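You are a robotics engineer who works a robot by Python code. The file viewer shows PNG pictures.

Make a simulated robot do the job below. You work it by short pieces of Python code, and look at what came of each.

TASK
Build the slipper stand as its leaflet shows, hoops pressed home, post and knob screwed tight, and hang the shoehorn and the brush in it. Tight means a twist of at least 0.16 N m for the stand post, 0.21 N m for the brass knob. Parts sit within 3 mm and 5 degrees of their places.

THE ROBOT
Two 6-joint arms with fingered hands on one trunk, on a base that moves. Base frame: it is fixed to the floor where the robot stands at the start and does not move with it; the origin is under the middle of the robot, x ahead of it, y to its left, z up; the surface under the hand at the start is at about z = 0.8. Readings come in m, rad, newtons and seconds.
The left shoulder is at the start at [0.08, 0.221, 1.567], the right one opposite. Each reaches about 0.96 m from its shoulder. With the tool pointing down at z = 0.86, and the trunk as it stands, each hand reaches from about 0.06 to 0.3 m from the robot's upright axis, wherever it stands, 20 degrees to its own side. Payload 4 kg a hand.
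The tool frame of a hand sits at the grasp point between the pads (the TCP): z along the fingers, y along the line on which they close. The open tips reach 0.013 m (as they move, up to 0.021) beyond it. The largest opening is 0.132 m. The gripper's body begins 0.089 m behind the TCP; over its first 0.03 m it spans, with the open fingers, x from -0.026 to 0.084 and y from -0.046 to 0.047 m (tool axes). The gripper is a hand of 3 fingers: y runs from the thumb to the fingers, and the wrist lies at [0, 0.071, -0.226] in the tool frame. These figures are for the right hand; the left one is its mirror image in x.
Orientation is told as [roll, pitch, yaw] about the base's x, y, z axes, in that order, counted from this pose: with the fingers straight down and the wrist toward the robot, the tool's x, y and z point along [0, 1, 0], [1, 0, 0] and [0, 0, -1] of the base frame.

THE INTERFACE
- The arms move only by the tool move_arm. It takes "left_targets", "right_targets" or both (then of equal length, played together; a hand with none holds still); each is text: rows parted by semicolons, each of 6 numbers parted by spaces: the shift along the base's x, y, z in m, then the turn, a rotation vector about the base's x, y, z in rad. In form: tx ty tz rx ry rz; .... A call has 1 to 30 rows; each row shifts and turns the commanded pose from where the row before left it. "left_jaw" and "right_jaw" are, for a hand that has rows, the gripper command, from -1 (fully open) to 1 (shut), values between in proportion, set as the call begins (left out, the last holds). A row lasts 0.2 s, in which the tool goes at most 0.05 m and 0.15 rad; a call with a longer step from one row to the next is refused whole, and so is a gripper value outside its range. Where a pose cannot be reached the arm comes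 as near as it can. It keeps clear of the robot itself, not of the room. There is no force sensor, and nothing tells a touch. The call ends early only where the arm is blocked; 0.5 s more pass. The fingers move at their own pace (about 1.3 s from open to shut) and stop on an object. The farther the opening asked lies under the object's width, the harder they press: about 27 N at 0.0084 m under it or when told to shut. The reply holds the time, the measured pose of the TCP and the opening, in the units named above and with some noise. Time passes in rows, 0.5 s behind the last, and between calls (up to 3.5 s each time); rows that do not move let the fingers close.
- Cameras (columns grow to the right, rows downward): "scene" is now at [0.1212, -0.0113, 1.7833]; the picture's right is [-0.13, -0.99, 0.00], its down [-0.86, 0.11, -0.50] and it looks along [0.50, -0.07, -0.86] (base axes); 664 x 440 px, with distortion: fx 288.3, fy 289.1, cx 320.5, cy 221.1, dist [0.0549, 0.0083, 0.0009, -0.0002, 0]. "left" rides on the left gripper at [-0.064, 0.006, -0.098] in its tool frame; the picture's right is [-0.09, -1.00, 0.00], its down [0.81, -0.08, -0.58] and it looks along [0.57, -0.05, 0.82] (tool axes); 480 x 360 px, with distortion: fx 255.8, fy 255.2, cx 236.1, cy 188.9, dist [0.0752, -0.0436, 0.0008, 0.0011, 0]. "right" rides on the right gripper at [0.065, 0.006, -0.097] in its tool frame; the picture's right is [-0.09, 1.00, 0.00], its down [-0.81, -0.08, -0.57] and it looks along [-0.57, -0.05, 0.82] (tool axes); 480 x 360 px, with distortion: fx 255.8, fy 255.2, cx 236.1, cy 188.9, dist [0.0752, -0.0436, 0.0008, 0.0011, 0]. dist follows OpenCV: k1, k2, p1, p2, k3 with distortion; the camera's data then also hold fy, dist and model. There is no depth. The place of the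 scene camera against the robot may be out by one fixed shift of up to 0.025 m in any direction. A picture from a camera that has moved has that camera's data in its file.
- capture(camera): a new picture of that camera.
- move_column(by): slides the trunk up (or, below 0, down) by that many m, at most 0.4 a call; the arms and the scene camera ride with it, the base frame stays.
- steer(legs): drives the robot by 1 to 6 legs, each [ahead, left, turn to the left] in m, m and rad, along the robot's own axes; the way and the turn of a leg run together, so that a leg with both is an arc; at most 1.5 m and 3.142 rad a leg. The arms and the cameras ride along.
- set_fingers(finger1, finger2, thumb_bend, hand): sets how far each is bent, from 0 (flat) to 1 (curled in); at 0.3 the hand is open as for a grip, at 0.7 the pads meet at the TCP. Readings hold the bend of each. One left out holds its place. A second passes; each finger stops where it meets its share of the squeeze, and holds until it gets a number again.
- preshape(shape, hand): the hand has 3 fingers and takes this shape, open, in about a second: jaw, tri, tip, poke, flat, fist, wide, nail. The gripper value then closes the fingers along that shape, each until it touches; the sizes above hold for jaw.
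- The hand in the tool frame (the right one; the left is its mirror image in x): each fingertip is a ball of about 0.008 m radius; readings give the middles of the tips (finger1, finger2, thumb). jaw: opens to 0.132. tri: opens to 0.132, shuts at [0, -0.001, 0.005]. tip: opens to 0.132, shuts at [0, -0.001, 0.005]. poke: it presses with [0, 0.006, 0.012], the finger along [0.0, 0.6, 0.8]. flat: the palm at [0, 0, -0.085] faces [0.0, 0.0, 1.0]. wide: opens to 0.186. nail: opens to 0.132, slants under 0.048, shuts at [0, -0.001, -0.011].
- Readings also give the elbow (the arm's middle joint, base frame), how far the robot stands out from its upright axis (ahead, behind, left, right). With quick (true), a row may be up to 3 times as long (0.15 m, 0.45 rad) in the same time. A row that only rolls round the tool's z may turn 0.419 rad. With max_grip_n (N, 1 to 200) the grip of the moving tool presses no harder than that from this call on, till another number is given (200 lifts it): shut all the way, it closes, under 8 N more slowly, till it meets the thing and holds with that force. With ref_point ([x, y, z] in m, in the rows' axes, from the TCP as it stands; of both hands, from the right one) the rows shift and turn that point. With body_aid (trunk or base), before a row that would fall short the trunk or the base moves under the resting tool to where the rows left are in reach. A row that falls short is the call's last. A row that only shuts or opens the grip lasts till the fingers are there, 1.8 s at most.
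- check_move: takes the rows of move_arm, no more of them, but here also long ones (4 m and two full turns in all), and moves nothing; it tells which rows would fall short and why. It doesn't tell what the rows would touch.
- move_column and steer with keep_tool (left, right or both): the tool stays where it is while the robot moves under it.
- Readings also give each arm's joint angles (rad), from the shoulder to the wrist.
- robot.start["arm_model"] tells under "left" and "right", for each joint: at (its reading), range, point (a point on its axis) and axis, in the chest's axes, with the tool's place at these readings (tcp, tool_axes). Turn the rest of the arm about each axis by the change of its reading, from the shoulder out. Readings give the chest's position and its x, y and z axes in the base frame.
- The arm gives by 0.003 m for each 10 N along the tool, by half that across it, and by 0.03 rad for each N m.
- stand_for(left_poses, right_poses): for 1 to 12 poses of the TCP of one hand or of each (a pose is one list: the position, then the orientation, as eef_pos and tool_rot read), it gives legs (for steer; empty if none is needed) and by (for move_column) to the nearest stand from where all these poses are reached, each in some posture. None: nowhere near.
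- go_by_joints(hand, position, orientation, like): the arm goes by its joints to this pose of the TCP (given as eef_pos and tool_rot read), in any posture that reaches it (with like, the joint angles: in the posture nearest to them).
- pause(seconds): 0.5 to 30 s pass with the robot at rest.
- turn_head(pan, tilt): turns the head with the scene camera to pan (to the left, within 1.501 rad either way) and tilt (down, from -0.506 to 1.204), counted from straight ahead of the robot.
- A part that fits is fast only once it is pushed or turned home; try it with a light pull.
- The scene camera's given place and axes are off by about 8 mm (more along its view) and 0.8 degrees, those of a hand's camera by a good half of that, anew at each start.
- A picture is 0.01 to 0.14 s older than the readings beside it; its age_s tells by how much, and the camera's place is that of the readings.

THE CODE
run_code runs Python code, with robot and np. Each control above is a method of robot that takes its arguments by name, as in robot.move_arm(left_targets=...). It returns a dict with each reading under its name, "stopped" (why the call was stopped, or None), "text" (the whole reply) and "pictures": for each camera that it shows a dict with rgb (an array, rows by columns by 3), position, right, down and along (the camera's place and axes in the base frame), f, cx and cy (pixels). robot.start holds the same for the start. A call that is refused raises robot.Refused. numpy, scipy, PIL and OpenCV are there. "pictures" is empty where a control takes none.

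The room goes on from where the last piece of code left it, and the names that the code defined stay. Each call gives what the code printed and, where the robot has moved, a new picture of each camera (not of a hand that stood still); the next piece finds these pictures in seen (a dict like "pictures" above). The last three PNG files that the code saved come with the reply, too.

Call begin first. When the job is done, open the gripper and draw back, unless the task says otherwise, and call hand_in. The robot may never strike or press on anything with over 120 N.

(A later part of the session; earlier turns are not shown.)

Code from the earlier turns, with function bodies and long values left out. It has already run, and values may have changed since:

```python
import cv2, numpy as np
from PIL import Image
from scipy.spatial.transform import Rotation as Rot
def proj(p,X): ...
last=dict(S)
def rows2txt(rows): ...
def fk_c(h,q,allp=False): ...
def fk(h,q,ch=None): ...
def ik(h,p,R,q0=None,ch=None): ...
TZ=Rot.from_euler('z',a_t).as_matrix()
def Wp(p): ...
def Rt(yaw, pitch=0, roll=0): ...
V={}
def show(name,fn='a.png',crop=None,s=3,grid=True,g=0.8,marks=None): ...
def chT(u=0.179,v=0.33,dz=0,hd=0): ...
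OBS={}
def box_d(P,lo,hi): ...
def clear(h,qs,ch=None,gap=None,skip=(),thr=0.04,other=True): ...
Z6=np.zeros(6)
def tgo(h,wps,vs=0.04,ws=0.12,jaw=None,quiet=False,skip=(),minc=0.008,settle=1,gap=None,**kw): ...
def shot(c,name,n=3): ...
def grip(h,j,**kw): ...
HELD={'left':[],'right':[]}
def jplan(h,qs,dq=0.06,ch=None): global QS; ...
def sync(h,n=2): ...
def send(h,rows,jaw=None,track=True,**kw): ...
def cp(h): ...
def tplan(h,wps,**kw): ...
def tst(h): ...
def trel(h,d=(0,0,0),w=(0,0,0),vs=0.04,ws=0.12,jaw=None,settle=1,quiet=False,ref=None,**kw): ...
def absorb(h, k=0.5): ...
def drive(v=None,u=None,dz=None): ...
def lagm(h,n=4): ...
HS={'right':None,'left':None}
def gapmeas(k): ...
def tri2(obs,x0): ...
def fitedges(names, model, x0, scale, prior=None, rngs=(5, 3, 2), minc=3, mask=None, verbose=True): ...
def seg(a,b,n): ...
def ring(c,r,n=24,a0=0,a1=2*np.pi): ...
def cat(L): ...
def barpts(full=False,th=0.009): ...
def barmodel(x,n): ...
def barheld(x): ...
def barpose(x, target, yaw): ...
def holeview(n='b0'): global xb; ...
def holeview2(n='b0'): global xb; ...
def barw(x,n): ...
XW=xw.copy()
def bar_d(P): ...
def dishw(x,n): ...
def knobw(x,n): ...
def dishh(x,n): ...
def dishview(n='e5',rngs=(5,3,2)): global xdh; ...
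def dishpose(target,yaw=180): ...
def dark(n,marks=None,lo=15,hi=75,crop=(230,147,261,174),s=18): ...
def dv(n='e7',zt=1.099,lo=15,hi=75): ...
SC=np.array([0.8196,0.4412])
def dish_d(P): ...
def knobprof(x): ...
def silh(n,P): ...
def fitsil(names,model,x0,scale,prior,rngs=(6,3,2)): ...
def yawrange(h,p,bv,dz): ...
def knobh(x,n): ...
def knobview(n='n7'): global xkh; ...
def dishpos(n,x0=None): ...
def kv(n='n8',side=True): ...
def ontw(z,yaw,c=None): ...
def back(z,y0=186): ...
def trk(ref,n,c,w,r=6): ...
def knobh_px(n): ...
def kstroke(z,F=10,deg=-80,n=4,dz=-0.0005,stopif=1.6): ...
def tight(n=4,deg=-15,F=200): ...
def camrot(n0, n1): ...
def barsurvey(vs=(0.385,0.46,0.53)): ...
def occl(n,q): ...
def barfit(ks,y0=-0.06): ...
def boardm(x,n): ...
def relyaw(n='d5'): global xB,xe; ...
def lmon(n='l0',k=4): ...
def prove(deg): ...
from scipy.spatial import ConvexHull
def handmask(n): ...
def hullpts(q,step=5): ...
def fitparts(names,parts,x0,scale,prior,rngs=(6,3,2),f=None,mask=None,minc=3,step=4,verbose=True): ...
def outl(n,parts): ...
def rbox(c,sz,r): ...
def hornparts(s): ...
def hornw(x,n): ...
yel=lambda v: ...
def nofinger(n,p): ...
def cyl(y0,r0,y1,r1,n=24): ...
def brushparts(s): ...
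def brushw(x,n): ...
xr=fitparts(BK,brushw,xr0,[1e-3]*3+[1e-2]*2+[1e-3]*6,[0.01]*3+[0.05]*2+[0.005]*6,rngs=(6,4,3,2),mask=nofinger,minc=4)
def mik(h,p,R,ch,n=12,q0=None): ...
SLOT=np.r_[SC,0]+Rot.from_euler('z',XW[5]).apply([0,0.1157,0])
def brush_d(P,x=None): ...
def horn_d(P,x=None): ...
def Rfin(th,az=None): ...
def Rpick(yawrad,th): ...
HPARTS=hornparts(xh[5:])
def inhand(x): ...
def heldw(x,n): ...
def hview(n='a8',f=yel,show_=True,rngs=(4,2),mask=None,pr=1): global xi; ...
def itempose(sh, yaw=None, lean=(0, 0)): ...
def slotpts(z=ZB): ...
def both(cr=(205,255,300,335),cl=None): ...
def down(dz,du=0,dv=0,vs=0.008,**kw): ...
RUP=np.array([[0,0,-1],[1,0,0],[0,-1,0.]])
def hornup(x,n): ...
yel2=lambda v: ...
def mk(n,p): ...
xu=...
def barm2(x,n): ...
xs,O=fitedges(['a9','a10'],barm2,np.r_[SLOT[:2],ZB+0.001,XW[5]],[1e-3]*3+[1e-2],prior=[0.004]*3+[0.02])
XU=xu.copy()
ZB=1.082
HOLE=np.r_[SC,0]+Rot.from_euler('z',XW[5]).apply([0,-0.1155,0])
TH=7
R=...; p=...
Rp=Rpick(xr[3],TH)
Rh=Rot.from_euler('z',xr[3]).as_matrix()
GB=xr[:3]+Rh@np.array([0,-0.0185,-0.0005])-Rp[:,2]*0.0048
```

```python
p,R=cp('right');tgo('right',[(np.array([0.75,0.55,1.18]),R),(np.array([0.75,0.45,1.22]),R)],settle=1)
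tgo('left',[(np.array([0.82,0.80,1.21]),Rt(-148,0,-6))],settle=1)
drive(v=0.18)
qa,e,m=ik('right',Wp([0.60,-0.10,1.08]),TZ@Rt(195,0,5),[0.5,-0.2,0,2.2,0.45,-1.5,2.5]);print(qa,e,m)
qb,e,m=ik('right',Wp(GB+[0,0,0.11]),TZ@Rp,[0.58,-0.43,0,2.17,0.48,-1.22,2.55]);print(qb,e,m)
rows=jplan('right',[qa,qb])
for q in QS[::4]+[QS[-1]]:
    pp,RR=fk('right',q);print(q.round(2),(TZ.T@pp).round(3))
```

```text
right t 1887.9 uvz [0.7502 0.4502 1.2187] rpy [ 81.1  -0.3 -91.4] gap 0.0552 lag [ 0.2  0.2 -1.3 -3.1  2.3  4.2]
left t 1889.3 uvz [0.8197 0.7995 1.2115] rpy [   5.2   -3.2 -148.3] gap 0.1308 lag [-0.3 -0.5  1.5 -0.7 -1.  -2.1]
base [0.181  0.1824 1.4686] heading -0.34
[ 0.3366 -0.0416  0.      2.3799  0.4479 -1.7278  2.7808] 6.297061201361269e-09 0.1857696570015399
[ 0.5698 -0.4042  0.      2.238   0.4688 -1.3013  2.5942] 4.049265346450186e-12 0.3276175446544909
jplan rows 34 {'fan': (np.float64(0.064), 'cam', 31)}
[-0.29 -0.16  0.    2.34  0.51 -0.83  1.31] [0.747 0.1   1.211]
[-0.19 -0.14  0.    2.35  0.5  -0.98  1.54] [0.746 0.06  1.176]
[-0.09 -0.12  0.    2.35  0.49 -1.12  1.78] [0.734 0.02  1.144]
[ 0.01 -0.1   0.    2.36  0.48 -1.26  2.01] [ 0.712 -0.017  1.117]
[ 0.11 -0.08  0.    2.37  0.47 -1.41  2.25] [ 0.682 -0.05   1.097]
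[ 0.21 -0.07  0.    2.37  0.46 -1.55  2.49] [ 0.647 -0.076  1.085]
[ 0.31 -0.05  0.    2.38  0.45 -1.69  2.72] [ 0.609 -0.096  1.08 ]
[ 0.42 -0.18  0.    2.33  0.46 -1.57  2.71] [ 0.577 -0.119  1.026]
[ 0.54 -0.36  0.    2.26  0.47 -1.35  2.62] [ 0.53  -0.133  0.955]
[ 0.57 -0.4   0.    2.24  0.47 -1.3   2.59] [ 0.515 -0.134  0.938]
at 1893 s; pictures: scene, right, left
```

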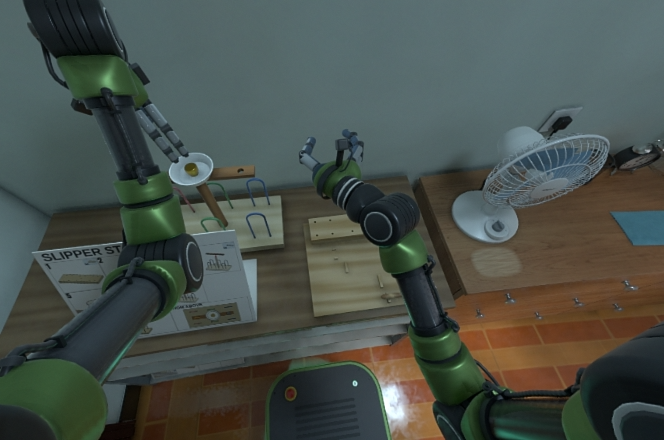

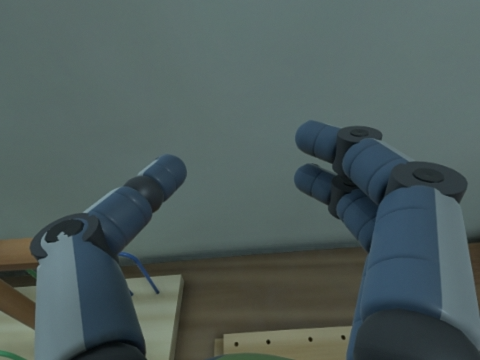

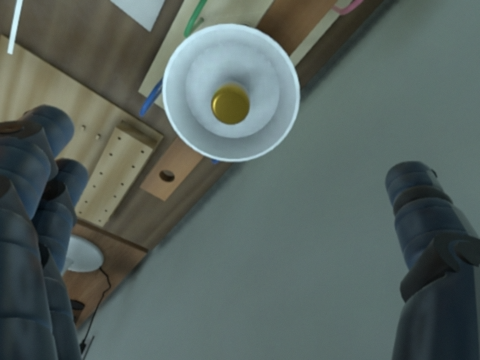

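```python
sync('right',1);rows=jplan('right',[qa,qb]);send('right',rows+[Z6]*2);tst('right');sync('right',1)
tgo('right',[(GB-Rp[:,2]*0.06,Rp)],settle=3,jaw=0.25);shot('right','a6',5);print(absorb('right',0.7))
tgo('right',[(GB-Rp[:,2]*0.035,Rp)],settle=3,skip=('table',));shot('right','a7',5)
x1=fitparts(['a6','a7'],lambda x,n:brushw(np.r_[x[:2],xr[2],x[2],xr[4:]],n),xr[[0,1,3]],[1e-3,1e-3,1e-2],[0.01,0.01,0.05],minc=4);print(x1,xr[[0,1,3]])
Image.fromarray(np.hstack([show(k,None,(140,40,380,320),3.3,marks=outl(k,brushw(np.r_[x1[:2],xr[2],x1[2],xr[4:]],k))) for k in('a6','a7')])).save('a.png')
```

```text
jplan rows 34 {'fan': (np.float64(0.064), 'cam', 31)}
right t 1900.7 uvz [ 0.5202 -0.1332  0.9377] rpy [  -7.4    0.3 -179. ] gap 0.0552 lag [ 0.3  2.   1.3  4.3 -3.5  1.6]
right t 1902.0 uvz [ 0.5146 -0.1427  0.8868] rpy [  -6.9   -0.3 -179.2] gap 0.0495 lag [-0.8 -1.1 -0.5 -2.3  6.  -1.2]
[-1.1017 -0.8003 -0.501  -3.2282  6.0393  0.0223]
near {'brush': (np.float64(0.024), 'ftip', 0)}
["right hand out of reach, approached as far as the arm can: row 1 (row 1: the arm would meet the robot's body; short by 0.006 m and 0.0 rad)"]
["right hand out of reach, approached as far as the arm can: row 1 (row 1: the arm would meet the robot's body; short by 0.006 m and 0.0 rad)"]
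right t 1902.7 uvz [ 0.5151 -0.1385  0.8679] rpy [  -6.8   -0.4 -179.2] gap 0.0496 lag [0. 0. 0. 0. 0. 0.]
n 141 res 0.4
[ 0.5132 -0.1137 -0.0212] [ 0.515  -0.1152  0.0149]
at 1903 s; pictures: scene, right, a.png
```

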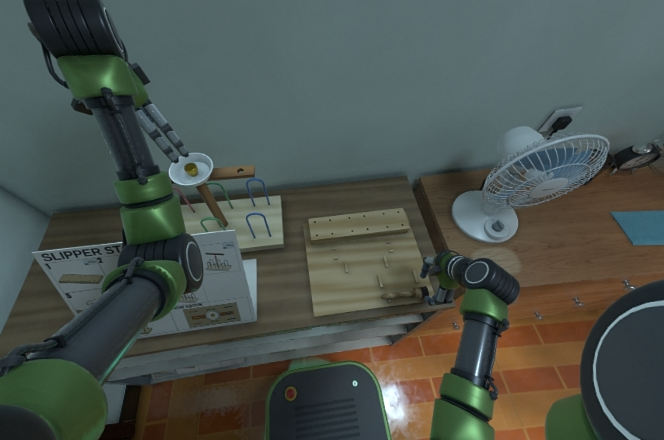

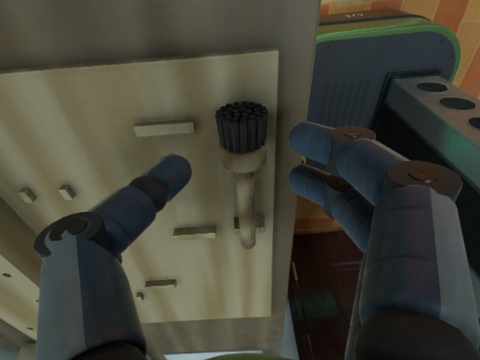

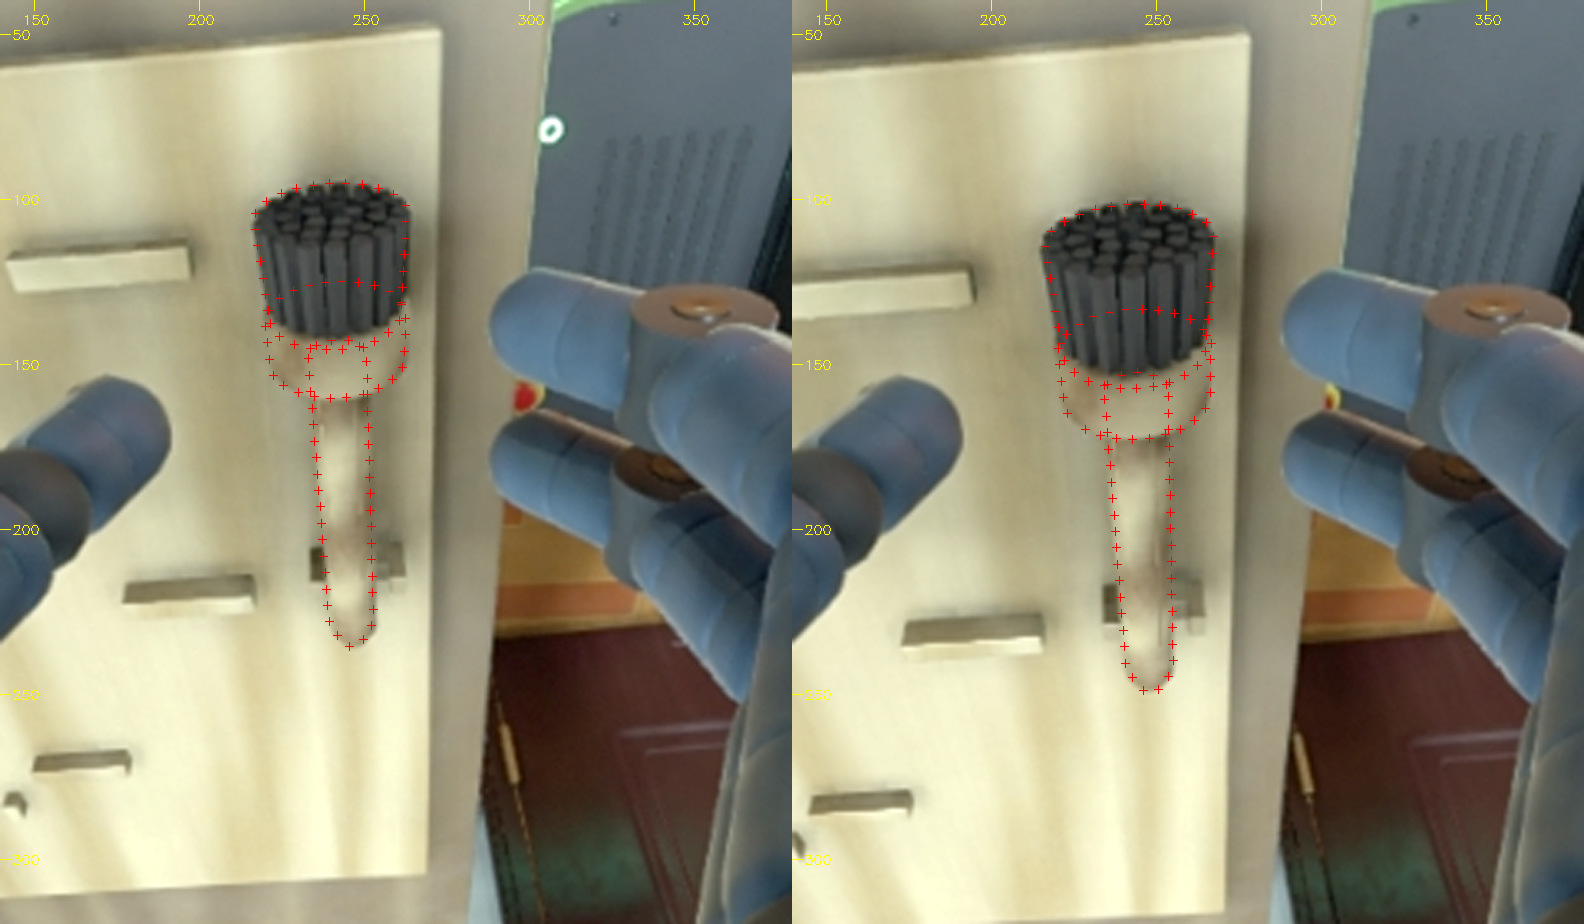

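```python
xr[[0,1,3]]=x1
trel('right',(0,0,0.05),settle=1)
Rp=Rpick(xr[3],TH);Rh=Rot.from_euler('z',xr[3]).as_matrix();GB=xr[:3]+Rh@np.array([0,-0.0185,-0.0005])-Rp[:,2]*0.0048
def elb(u,v,dz,p,R,q0=[0.58,-0.43,0,2.0,0.5,-1.1,2.5]):
    ch=chT(u,v,dz);q,e,m=ik('right',Wp(p),TZ@R,q0,ch);pts=fk_c('right',q,True)[2];return round(e,4),round(m,2),q.round(2),np.round(pts[3],3)
print('limit was',elb(0.181,0.1824,-0.1,np.array([0.5151,-0.1385,0.868]),Rp))
for u,v,dz in [(0.181,0.18,-0.04),(0.181,0.18,0.0),(0.12,0.18,-0.1),(0.12,0.22,-0.1),(0.181,0.25,-0.1),(0.181,0.25,-0.04),(0.12,0.22,-0.05)]: print(u,v,dz,elb(u,v,dz,GB,Rp))
```

```text
["right hand out of reach, approached as far as the arm can: row 1 (row 1: the arm would meet the robot's body; short by 0.025 m and 0.0 rad)"]
right t 1903.0 uvz [ 0.5151 -0.1385  0.8678] rpy [  -6.8   -0.3 -179.1] gap 0.0496 lag [0. 0. 0. 0. 0. 0.]
limit was (np.float64(0.0), np.float64(0.49), array([ 0.59, -0.42,  0.  ,  2.05,  0.49, -1.11,  2.51]), array([-0.022, -0.155, -0.358]))
0.181 0.18 -0.04 (np.float64(0.0), np.float64(0.64), array([ 0.57, -0.38,  0.  ,  1.73,  0.58, -0.85,  2.36]), array([-0.013, -0.164, -0.362]))
0.181 0.18 0.0 (np.float64(0.0), np.float64(0.73), array([ 0.57, -0.34,  0.  ,  1.57,  0.64, -0.76,  2.27]), array([-0.001, -0.172, -0.366]))
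0.12 0.18 -0.1 (np.float64(0.0), np.float64(0.38), array([ 0.45, -0.28,  0.  ,  1.83,  0.44, -0.98,  2.62]), array([ 0.014, -0.191, -0.371]))
0.12 0.22 -0.1 (np.float64(0.0), np.float64(0.51), array([ 0.57, -0.23,  0.  ,  1.79,  0.5 , -1.04,  2.49]), array([ 0.034, -0.194, -0.373]))
0.181 0.25 -0.1 (np.float64(0.0), np.float64(0.71), array([ 0.79, -0.31,  0.  ,  1.85,  0.6 , -1.14,  2.27]), array([ 0.021, -0.166, -0.369]))
0.181 0.25 -0.04 (np.float64(0.0), np.float64(0.84), array([ 0.79, -0.27,  0.  ,  1.64,  0.65, -1.01,  2.16]), array([ 0.031, -0.175, -0.371]))
0.12 0.22 -0.05 (np.float64(0.0), np.float64(0.6), array([ 0.57, -0.21,  0.  ,  1.62,  0.55, -0.91,  2.41]), array([ 0.042, -0.199, -0.375]))
at 1903 s; pictures: scene
```

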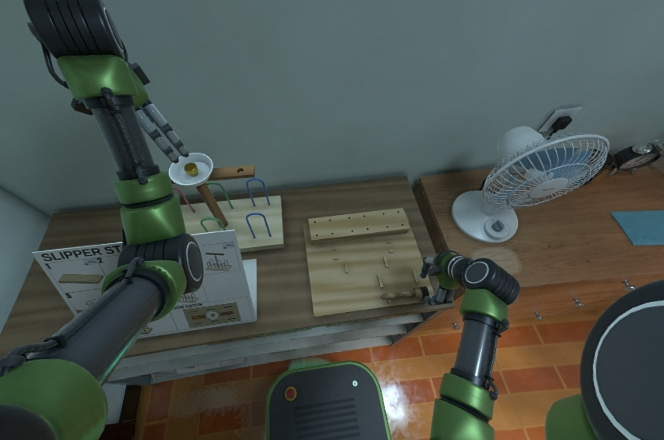

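```python
drive(v=0.25,dz=-0.04);tst('right')
rows,e,m=tplan('right',[(GB-Rp[:,2]*0.09,Rp),(GB,Rp),(GB+[0,0,0.05],Rp),(GB+[0.06,0,0.16],Rp)],verbose=False);print(e,m,clear('right',QS,skip=('brush','table')))
c=robot.check_move(right_targets=rows2txt([np.round(x,5) for x in rows]));print(c['text'][:600])
```

```text
base [0.1797 0.2463 1.5265] heading -0.36
right t 1906.9 uvz [ 0.5153 -0.0737  0.9265] rpy [  -6.8   -0.3 -179.1] gap 0.0496 lag [-0.2  0.1  0.2 -0.1  0.4  0.4]
8.804080117838134e-10 0.4188469789864979 {}
every row is in reach
right fingertips at the last pose, as now bent (base frame): [[0.483, -0.282, 0.981], [0.49, -0.259, 0.984], [0.549, -0.29, 0.984]]
at 1907 s; pictures: scene, right, left
```

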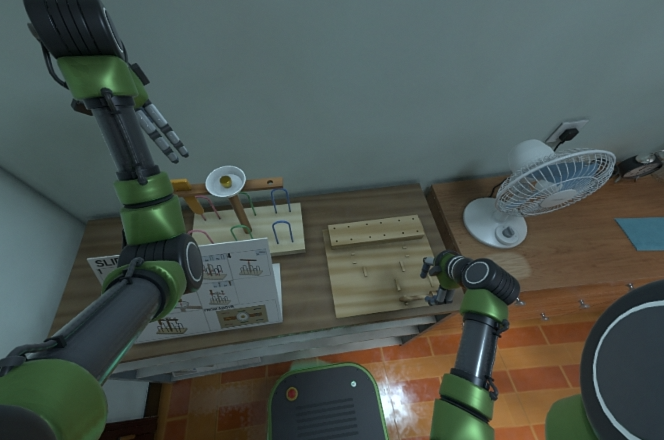

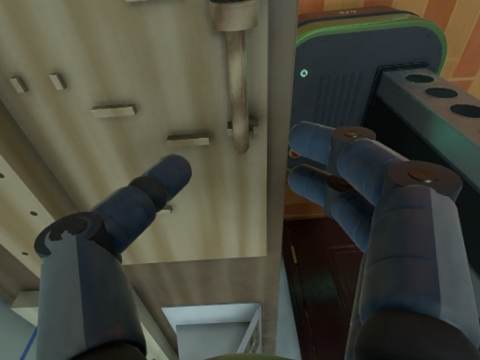

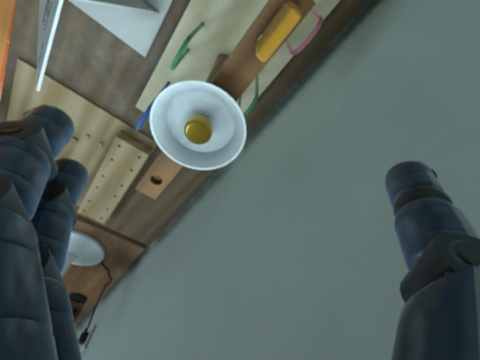

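```python
tgo('right',[(GB-Rp[:,2]*0.09,Rp)],settle=1,jaw=0.37)
tgo('right',[(GB-Rp[:,2]*0.035,Rp)],settle=3,skip=('table',));shot('right','a7',5);print(absorb('right',0.7))
x1=fitparts(['a7'],lambda x,n:brushw(np.r_[x[:2],xr[2],x[2],xr[4:]],n),xr[[0,1,3]],[1e-3,1e-3,1e-2],[0.01,0.01,0.05],minc=4,rngs=(4,2));print(x1,xr[[0,1,3]])
assert np.linalg.norm(x1[:2]-xr[:2])<0.004
xr[[0,1]]=x1[:2];GB=xr[:3]+Rh@np.array([0,-0.0185,-0.0002])-Rp[:,2]*0.0046
tgo('right',[(GB,Rp)],vs=0.01,settle=3,skip=('table','brush'));l=lagm('right',1);print(l)
if np.abs(l[:3]).max()>0.9: trel('right',-l[:3]/1000,settle=2)
shot('right','a6',4)
grip('right',0.66,max_grip_n=10);shot('right','a7',4)
Image.fromarray(np.hstack([show(k,None,(150,90,350,310),4) for k in('a6','a7')])).save('a.png')
```

```text
right t 1908.3 uvz [ 0.5137 -0.1429  0.918 ] rpy [ -7.    0.1 178.8] gap 0.0406 lag [ 1.1  0.8  0.9  0.8 -2.   0.9]
near {'brush': (np.float64(0.021), 'ttip', 1)}
right t 1909.3 uvz [ 0.5131 -0.136   0.8622] rpy [ -7.    0.1 178.8] gap 0.0406 lag [ 0.4  1.  -0.3  0.8 -2.   0.9]
[ 0.3344  1.2103 -0.4149  0.5062 -0.375   1.6989]
n 78 res 0.41
[ 0.5133 -0.1141 -0.0236] [ 0.5132 -0.1137 -0.0212]
right t 1911.0 uvz [ 0.5123 -0.1333  0.83  ] rpy [ -7.    0.2 178.8] gap 0.0408 lag [-0.5 -0.2  2.1  0.8 -3.   0.9]
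[-1.1  0.3  1.4 -0.8 -2.2  1.4]
right t 1911.6 uvz [ 0.514  -0.132   0.8282] rpy [ -6.9   0.2 178.7] gap 0.0411 lag [ 0.1  1.4  1.7 -2.2 -4.  -2.1]
right t 1913.3 uvz [ 0.5133 -0.1316  0.8272] rpy [ -7.   -0.1 179. ] gap 0.0288 lag [-0.7  1.8  0.7 -0.1  1.   2.9]
  tips [[0.012, 0.0201, 0.0051], [-0.0118, 0.0209, 0.0053], [0.0, -0.022, 0.0036]]
at 1913 s; pictures: scene, right, a.png
```

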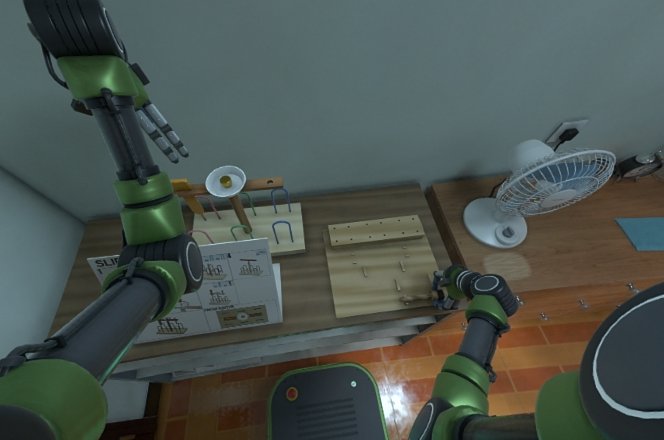

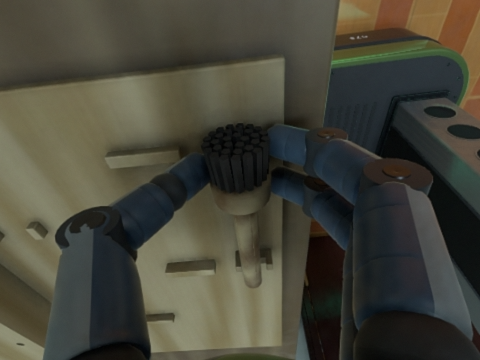

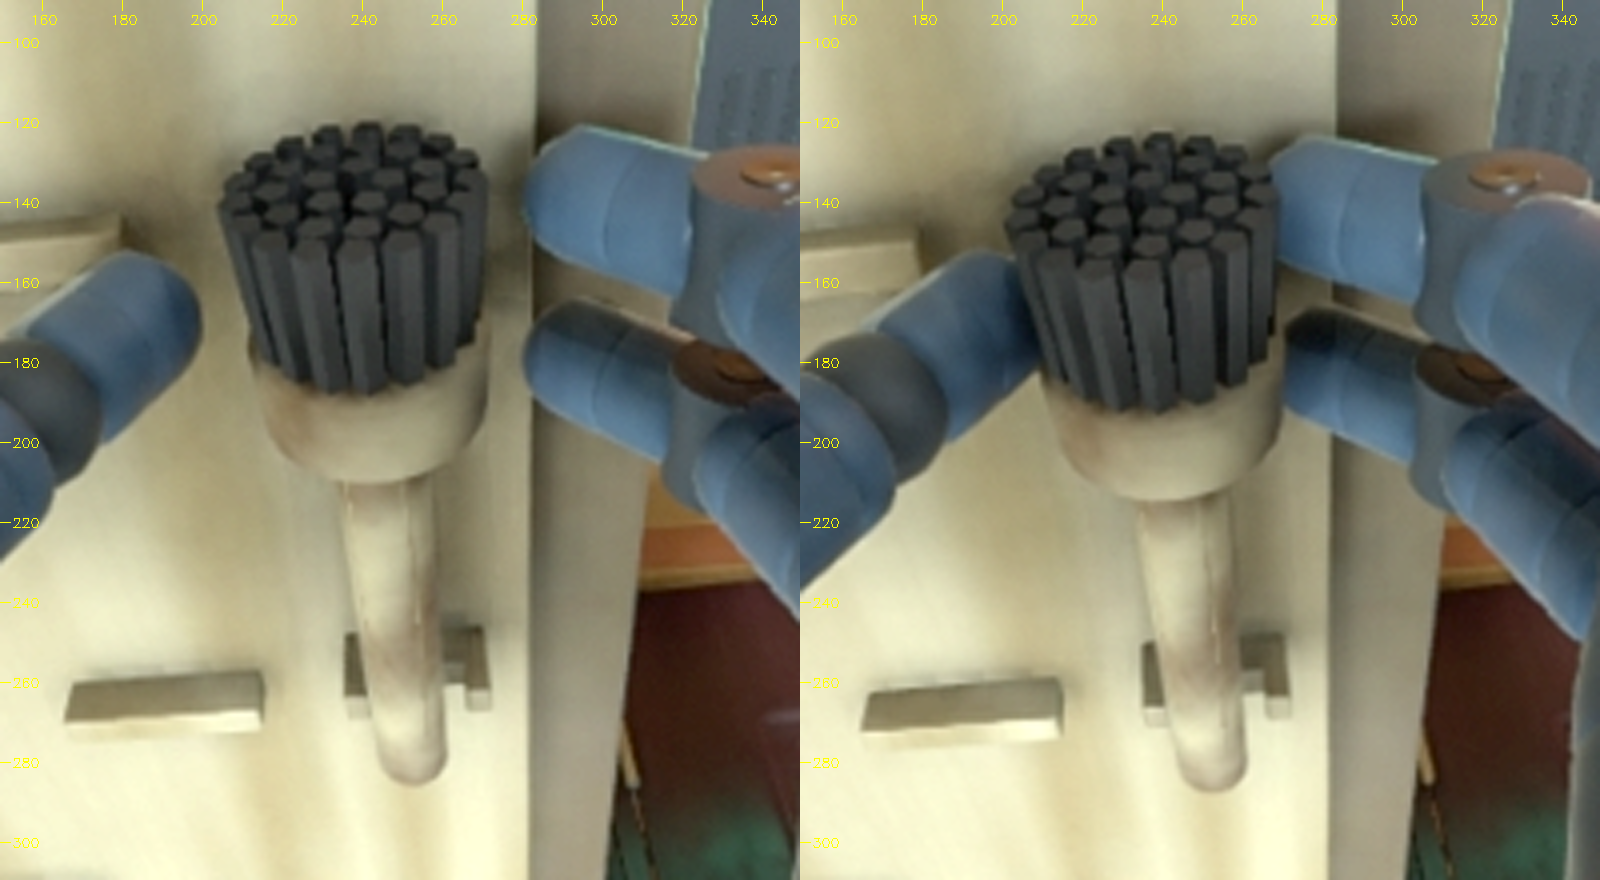

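```python
grip('right',1,max_grip_n=20);shot('right','a7',4)
trel('right',(0,0,0.02),vs=0.008,settle=3);shot('right','a8',4)
send('right',[Z6]*5);shot('right','a9',4)
Image.fromarray(np.hstack([show(k,None,(170,100,330,320),4) for k in('a7','a8','a9')])).save('a.png')
```

```text
right t 1914.2 uvz [ 0.5134 -0.1316  0.8272] rpy [ -7.   -0.1 179. ] gap 0.0285 lag [-0.6  1.8  0.7 -0.1  1.   2.9]
  tips [[0.012, 0.0201, 0.0051], [-0.0118, 0.0209, 0.0053], [-0.0002, -0.0211, 0.0025]]
right t 1915.8 uvz [ 0.5148 -0.1338  0.8461] rpy [ -7.   -0.1 179. ] gap 0.0285 lag [ 0.9 -0.4 -0.4 -0.1  1.   2.9]
at 1917 s; pictures: scene, right, a.png
```

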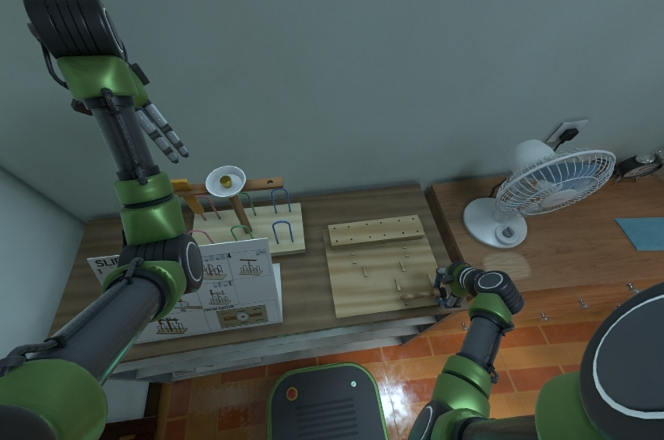

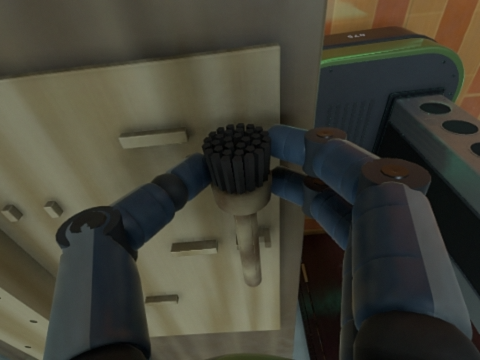

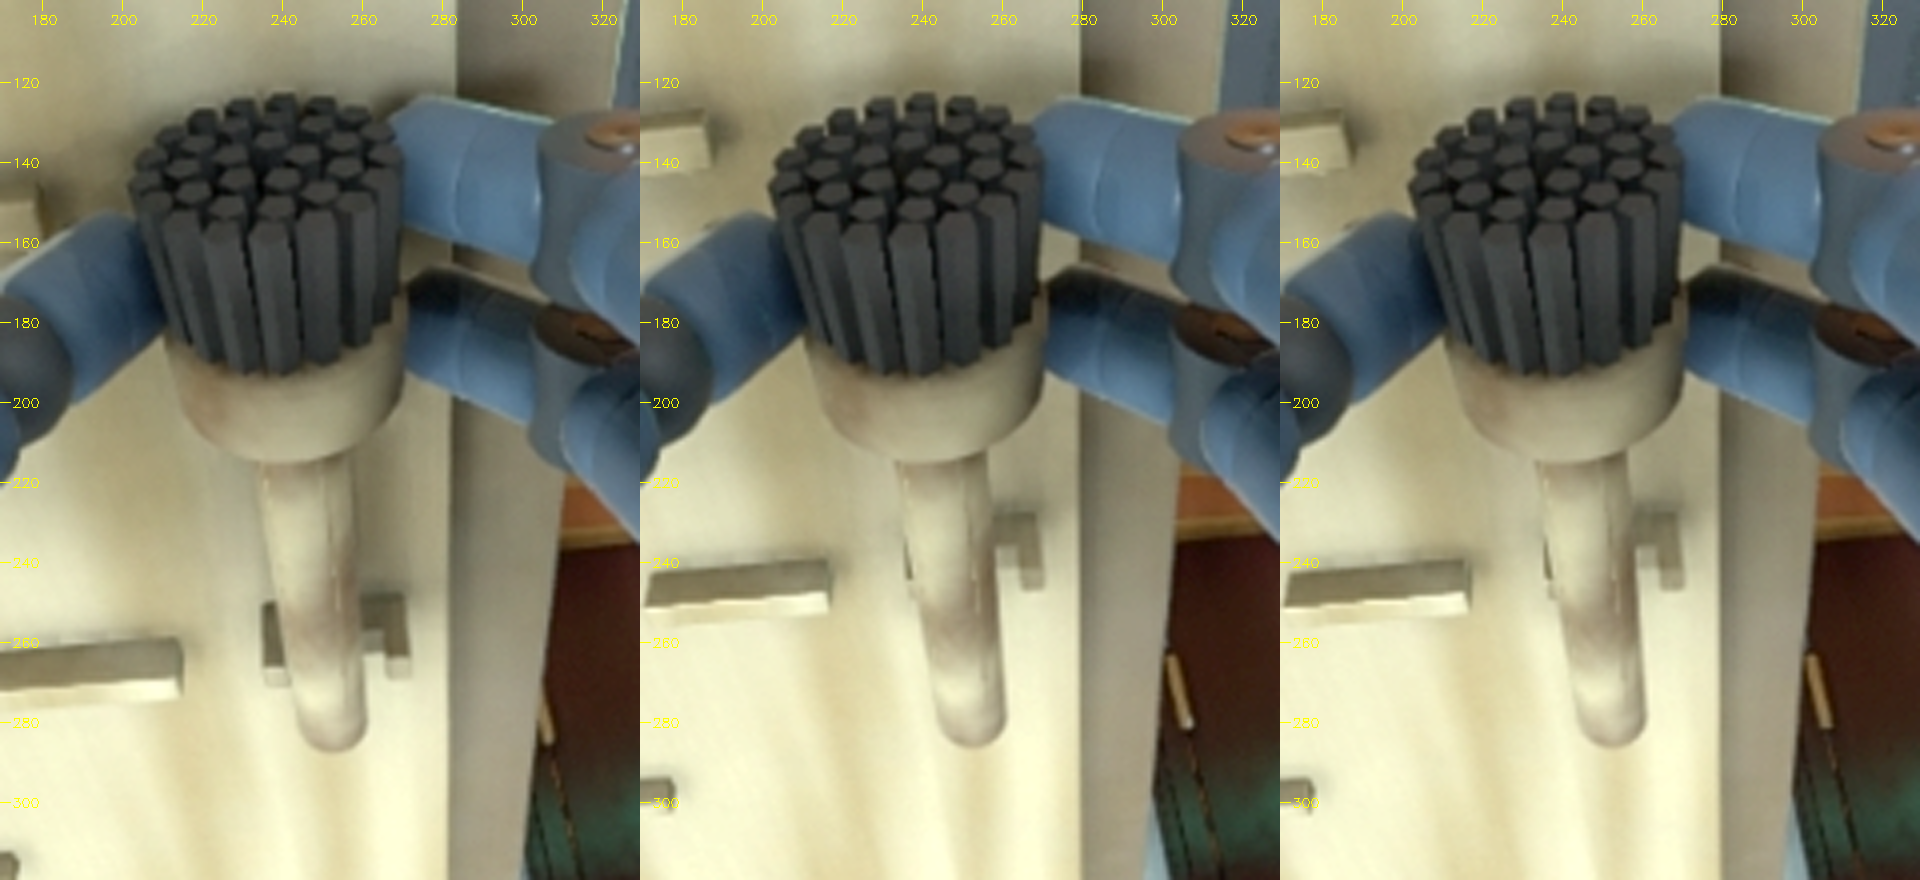

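```python
t,R=V['a7']['tool'];HP=R.T@(xr[:3]-t);HR=R.T@Rot.from_rotvec([xr[4],0,xr[3]]).as_matrix();HPARTS=brushparts(xr[5:]);xi=np.zeros(6);HLEN=xr[10]
def hview(n='a8',rngs=(4,2),pr=1):
    global xi
    shot('right',n,4);xi=fitparts([n],heldw,xi,[1e-3]*3+[1e-2]*3,[0.002*pr]*3+[0.03*pr,0.001,0.03*pr],rngs=rngs,verbose=False,minc=4)
    t,R=V[n]['tool'];p,Q=inhand(xi);sh=t+R@p;ax=R@Q[:,1];print('in hand',(xi*1000).round(1),'shoulder',sh,'tip',sh+ax*HLEN,'axis',ax.round(3),'lag',lagm('right',1)[:3])
    return sh,ax
hview(rngs=(6,4,2));show('a8','a.png',(170,100,330,320),4,marks=outl('a8',heldw(xi,'a8')))
p,Q=inhand(xi);HELD['right']=[(p+Q@np.array([0,y,0]),0.007) for y in np.linspace(0,0.095,14)]+[(p+Q@np.array([0,y,0]),0.016) for y in(-0.01,-0.025)]
del OBS['brush']
tgo('right',[(GB+[0,0,0.05],Rp),(GB+[0.06,0.01,0.16],Rp)],settle=1,skip=('table',),minc=0.004)
AZ=np.radians(20)
for z in (1.104,1.215):
    q,e,m=ik('right',Wp(np.r_[HOLE[:2],z]),TZ@Rfin(TH,20),[-0.45,0.1,0,1.8,0.6,-0.5,1.1]);print(q.round(2),e)
cp_,cR=itempose([0.74,0.16,1.22],AZ)
qc,e,m=ik('right',Wp(cp_),TZ@cR,[0,0,0,2.1,0.9,-1.0,0.9]);print(qc,e,m)
qa,e,m=ik('right',Wp([0.62,-0.06,1.10]),TZ@Rt(200,0,5),[0.5,-0.2,0,2.2,0.45,-1.5,2.5]);print(qa,e,m)
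rows=jplan('right',[qa,qc])
for q in QS[::4]+[QS[-1]]:
    pp,RR=fk('right',q);pp=TZ.T@pp;RR=TZ.T@RR;print(q.round(2),pp.round(3),'tip',(pp+RR@(p+Q[:,1]*0.1)).round(3))
```

```text
in hand [  0.1  -0.6  -2.  -21.5   0.1  11.2] shoulder [ 0.5142 -0.1153  0.8455] tip [ 0.5153 -0.0149  0.8439] axis [ 0.011  1.    -0.016] lag [-0.3  0.6 -0.1]
right t 1918.4 uvz [ 0.5731 -0.1215  0.9877] rpy [ -7.   -0.1 179. ] gap 0.0285 lag [ 0.2  1.7 -0.2 -0.2  1.   2.9]
[-0.4   0.07  0.    1.54  1.37 -0.67  0.26] 9.866100001184103e-09
[-0.4   0.09  0.    1.84  1.03 -0.79  0.71] 1.0606298508511745e-15
[ 0.0269 -0.169   0.      2.194   1.2482 -1.1883  0.6389] 4.9315496140683657e-14 0.37162772799122923
[ 0.4053 -0.0304  0.      2.2307  0.5294 -1.655   2.6073] 1.500481364694893e-12 0.334910060601195
jplan rows 39 {}
[ 0.58 -0.18  0.    2.09  0.48 -1.38  2.59] [ 0.581 -0.113  1.008] tip [0.576 0.004 1.006]
[ 0.44 -0.06  0.    2.2   0.52 -1.6   2.6 ] [ 0.615 -0.072  1.082] tip [0.581 0.041 1.076]
[ 0.37 -0.04  0.    2.23  0.59 -1.61  2.43] [ 0.637 -0.048  1.1  ] tip [0.578 0.052 1.082]
[ 0.33 -0.06  0.    2.22  0.68 -1.56  2.19] [ 0.66  -0.028  1.104] tip [0.585 0.055 1.069]
[ 0.28 -0.08  0.    2.22  0.77 -1.5   1.95] [ 0.684 -0.003  1.112] tip [0.601 0.061 1.059]
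[ 0.23 -0.09  0.    2.21  0.86 -1.44  1.71] [0.706 0.025 1.126] tip [0.624 0.07  1.054]
[ 0.19 -0.11  0.    2.21  0.94 -1.39  1.47] [0.723 0.056 1.144] tip [0.651 0.084 1.056]
[ 0.14 -0.13  0.    2.21  1.03 -1.33  1.24] [0.735 0.088 1.167] tip [0.679 0.103 1.065]
[ 0.1  -0.14  0.    2.2   1.12 -1.27  1.  ] [0.742 0.119 1.194] tip [0.707 0.125 1.082]
[ 0.05 -0.16  0.    2.2   1.2  -1.22  0.76] [0.742 0.147 1.223] tip [0.73  0.149 1.106]
[ 0.03 -0.17  0.    2.19  1.25 -1.19  0.64] [0.74  0.16  1.237] tip [0.74 0.16 1.12]
at 1918 s; pictures: scene, right, a.png
```

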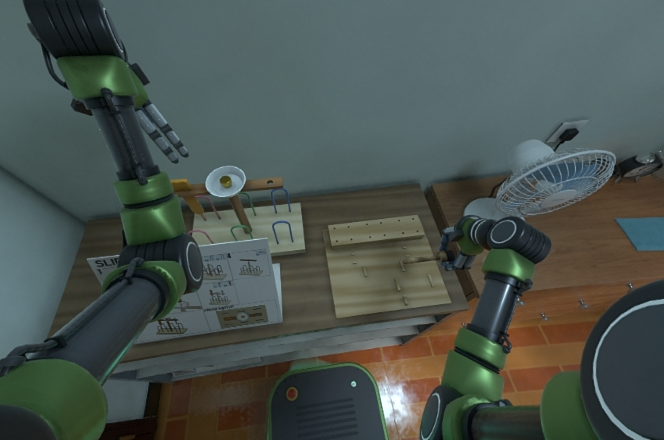

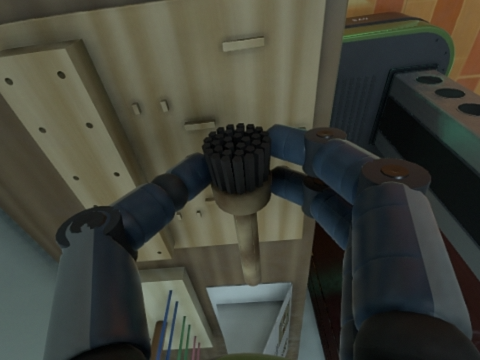

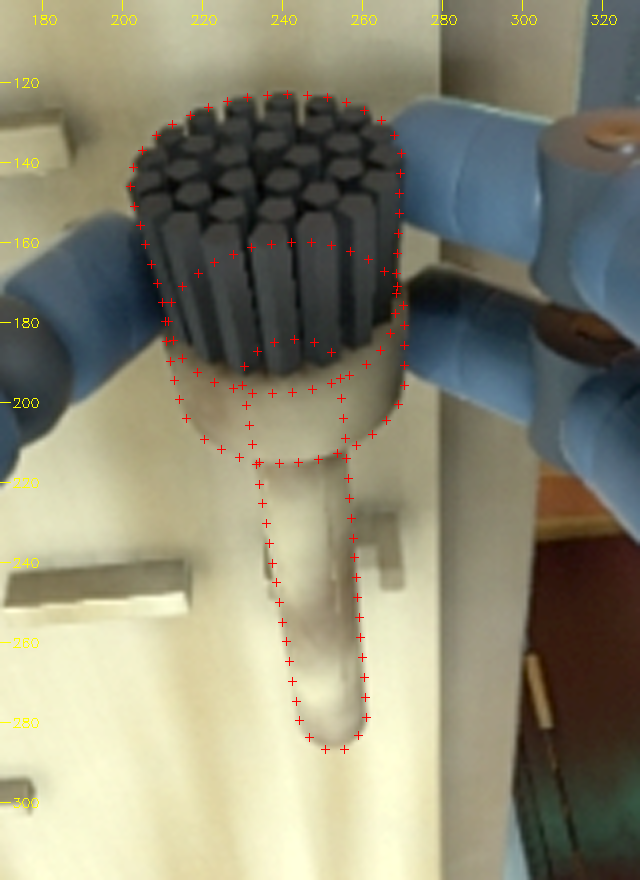

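```python
sync('right',1);rows=jplan('right',[qa,qc]);send('right',rows+[Z6]*2);sync('right',1);print(last['right_joint angles']);hview()
tgo('left',[(np.array([0.83,0.50,1.19]),Rt(-165,0,-10))],settle=1)
tgo('right',[itempose([0.78,0.26,1.22],AZ),itempose(np.r_[HOLE[:2],ZB+HLEN+0.03],AZ)],vs=0.025,settle=3);print(absorb('right',0.7))
tgo('right',[itempose(np.r_[HOLE[:2],ZB+HLEN+0.012],AZ)],vs=0.01,settle=3,minc=0.002)
def both2(w=45):
    sh,ax=hview();shot('left','l0',6);V['l0']['rtool']=V['a8']['tool'];tip=sh+ax*HLEN;hp=ring(np.r_[HOLE[:2],ZB],0.0082,12)[0]
    c=proj(V['a8'],np.r_[HOLE[:2],ZB][None])[0];y0=min(int(c[1])-45,280);a=show('a8',None,(int(c[0])-w,y0,int(c[0])+w,y0+80),8,marks=np.vstack([proj(V['a8'],hp),outl('a8',heldw(xi,'a8'))]))
    c=proj(V['l0'],np.r_[HOLE[:2],ZB][None])[0];b=show('l0',None,(int(c[0])-32,int(c[1])-24,int(c[0])+32,int(c[1])+40),10,marks=np.vstack([proj(V['l0'],hp),outl('l0',heldw(xi,'l0'))]))
    Image.fromarray(np.hstack([a,b])).save('a.png')
both2()
```

```text
jplan rows 39 {}
[0.024, -0.173, 0.0, 2.199, 1.246, -1.18, 0.641]
in hand [  0.1  -1.   -1.6 -28.4   0.2   8.1] shoulder [0.7437 0.1612 1.2193] tip [0.7441 0.1618 1.1189] axis [ 0.004  0.006 -1.   ] lag [0. 0. 0.]
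left t 1929.1 uvz [0.8288 0.4992 1.1901] rpy [   9.7   -2.5 -165.2] gap 0.1308 lag [-1.2 -0.8  0.1 -1.  -1.2 -0.3]
near {'bar': (np.float64(0.029), 'held', 8)}
right t 1931.7 uvz [0.8153 0.3253 1.2287] rpy [ 81.5   0.5 -70. ] gap 0.0285 lag [-0.4  0.5 -1.3  1.1  4.6  0.6]
[-0.1306  0.4628 -0.3051  0.0113  3.9616  1.2038]
near {'bar': (np.float64(0.011), 'held', 1)}
right t 1932.7 uvz [0.8161 0.3243 1.2116] rpy [ 81.8   0.2 -69.8] gap 0.0285 lag [ 0.3 -0.5 -0.4 -1.5 -2.8  4.6]
in hand [ -0.1  -1.1  -1.5 -29.2   0.2   9.4] shoulder [0.8169 0.325  1.1946] tip [0.8172 0.3248 1.0942] axis [ 0.004 -0.002 -1.   ] lag [ 0.5 -0.9  0.4]
at 1933 s; pictures: scene, right, left, a.png
```

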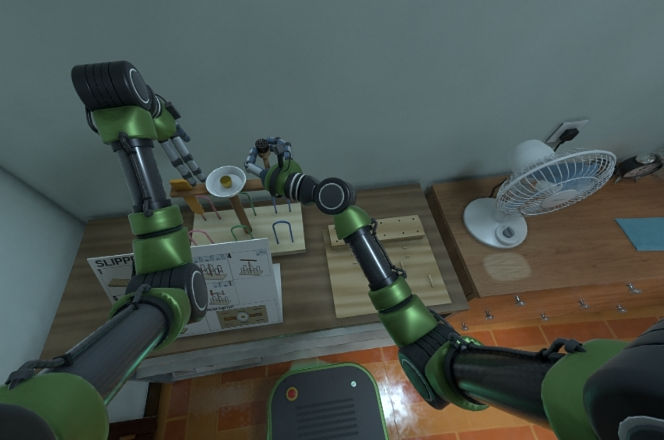

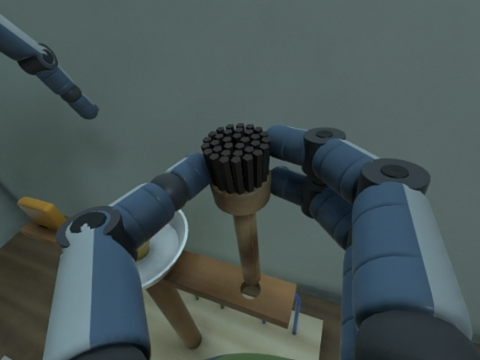

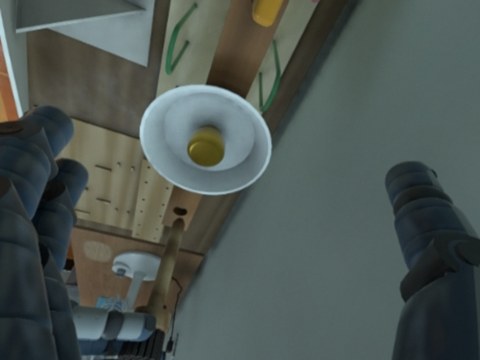

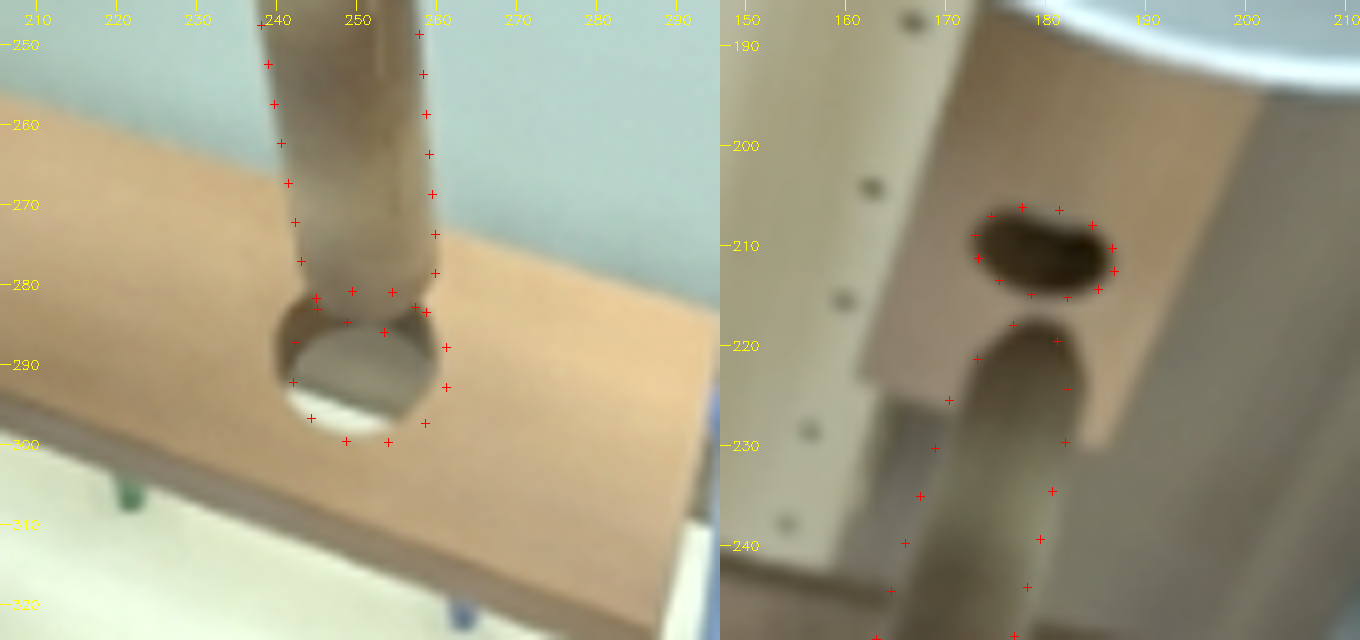

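```python
trel('right',(-0.0022,0.0017,-0.008),settle=3,quiet=True);both2()
```

```text
in hand [ -0.   -1.1  -1.5 -32.5   0.2   6.9] shoulder [0.8135 0.3269 1.1857] tip [0.8142 0.3271 1.0853] axis [ 0.008  0.001 -1.   ] lag [-0.8 -0.6 -0.6]
at 1934 s; pictures: scene, right, a.png
```

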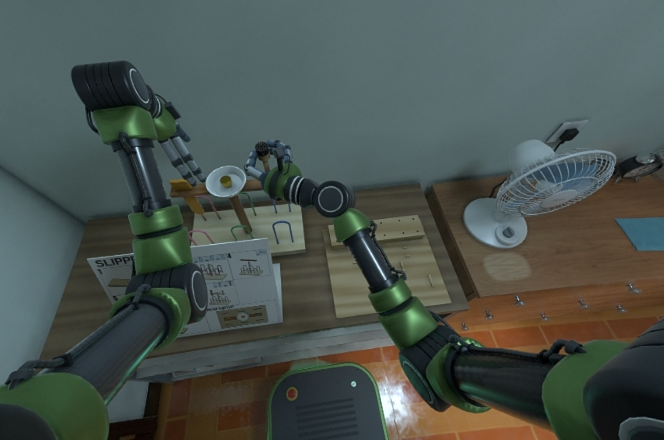

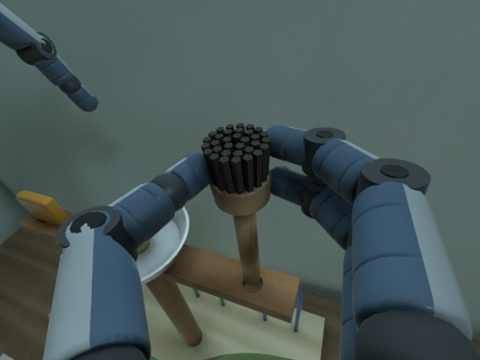

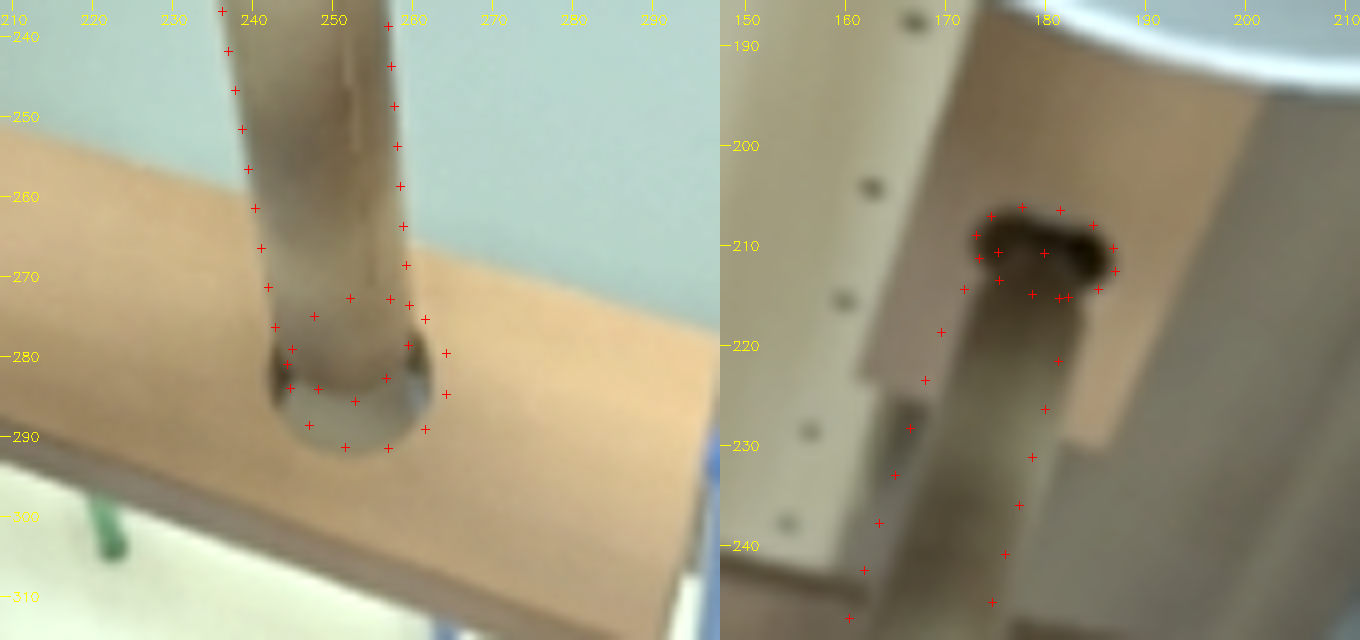

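```python
down(0.015,0.0002,-0.0002,vs=0.005);both2();Image.open('a.png').save('b.png')
down(0.04);both2()
```

```text
right t 1935.3 uvz [0.8138 0.3254 1.1882] rpy [ 81.8   0.1 -69.8] gap 0.0285 lag [ 0.  -0.9 -0.8 -2.8 -2.2  3.6]
in hand [  0.   -1.   -1.4 -50.1   0.2   4.7] shoulder [0.8144 0.3268 1.17  ] tip [0.8166 0.3278 1.0696] axis [ 0.022  0.01  -1.   ] lag [-0.1 -0.5 -1.4]
right t 1937.1 uvz [0.8158 0.3263 1.1472] rpy [ 81.8   0.1 -69.8] gap 0.0285 lag [ 2.1 -0.  -1.7 -2.8 -2.2  3.6]
in hand [  0.   -1.   -1.5 -36.1   0.2   4.9] shoulder [0.8158 0.3276 1.1302] tip [0.8168 0.328  1.0298] axis [ 0.009  0.004 -1.   ] lag [ 1.5  0.4 -1.1]
at 1937 s; pictures: scene, right, b.png, a.png
```

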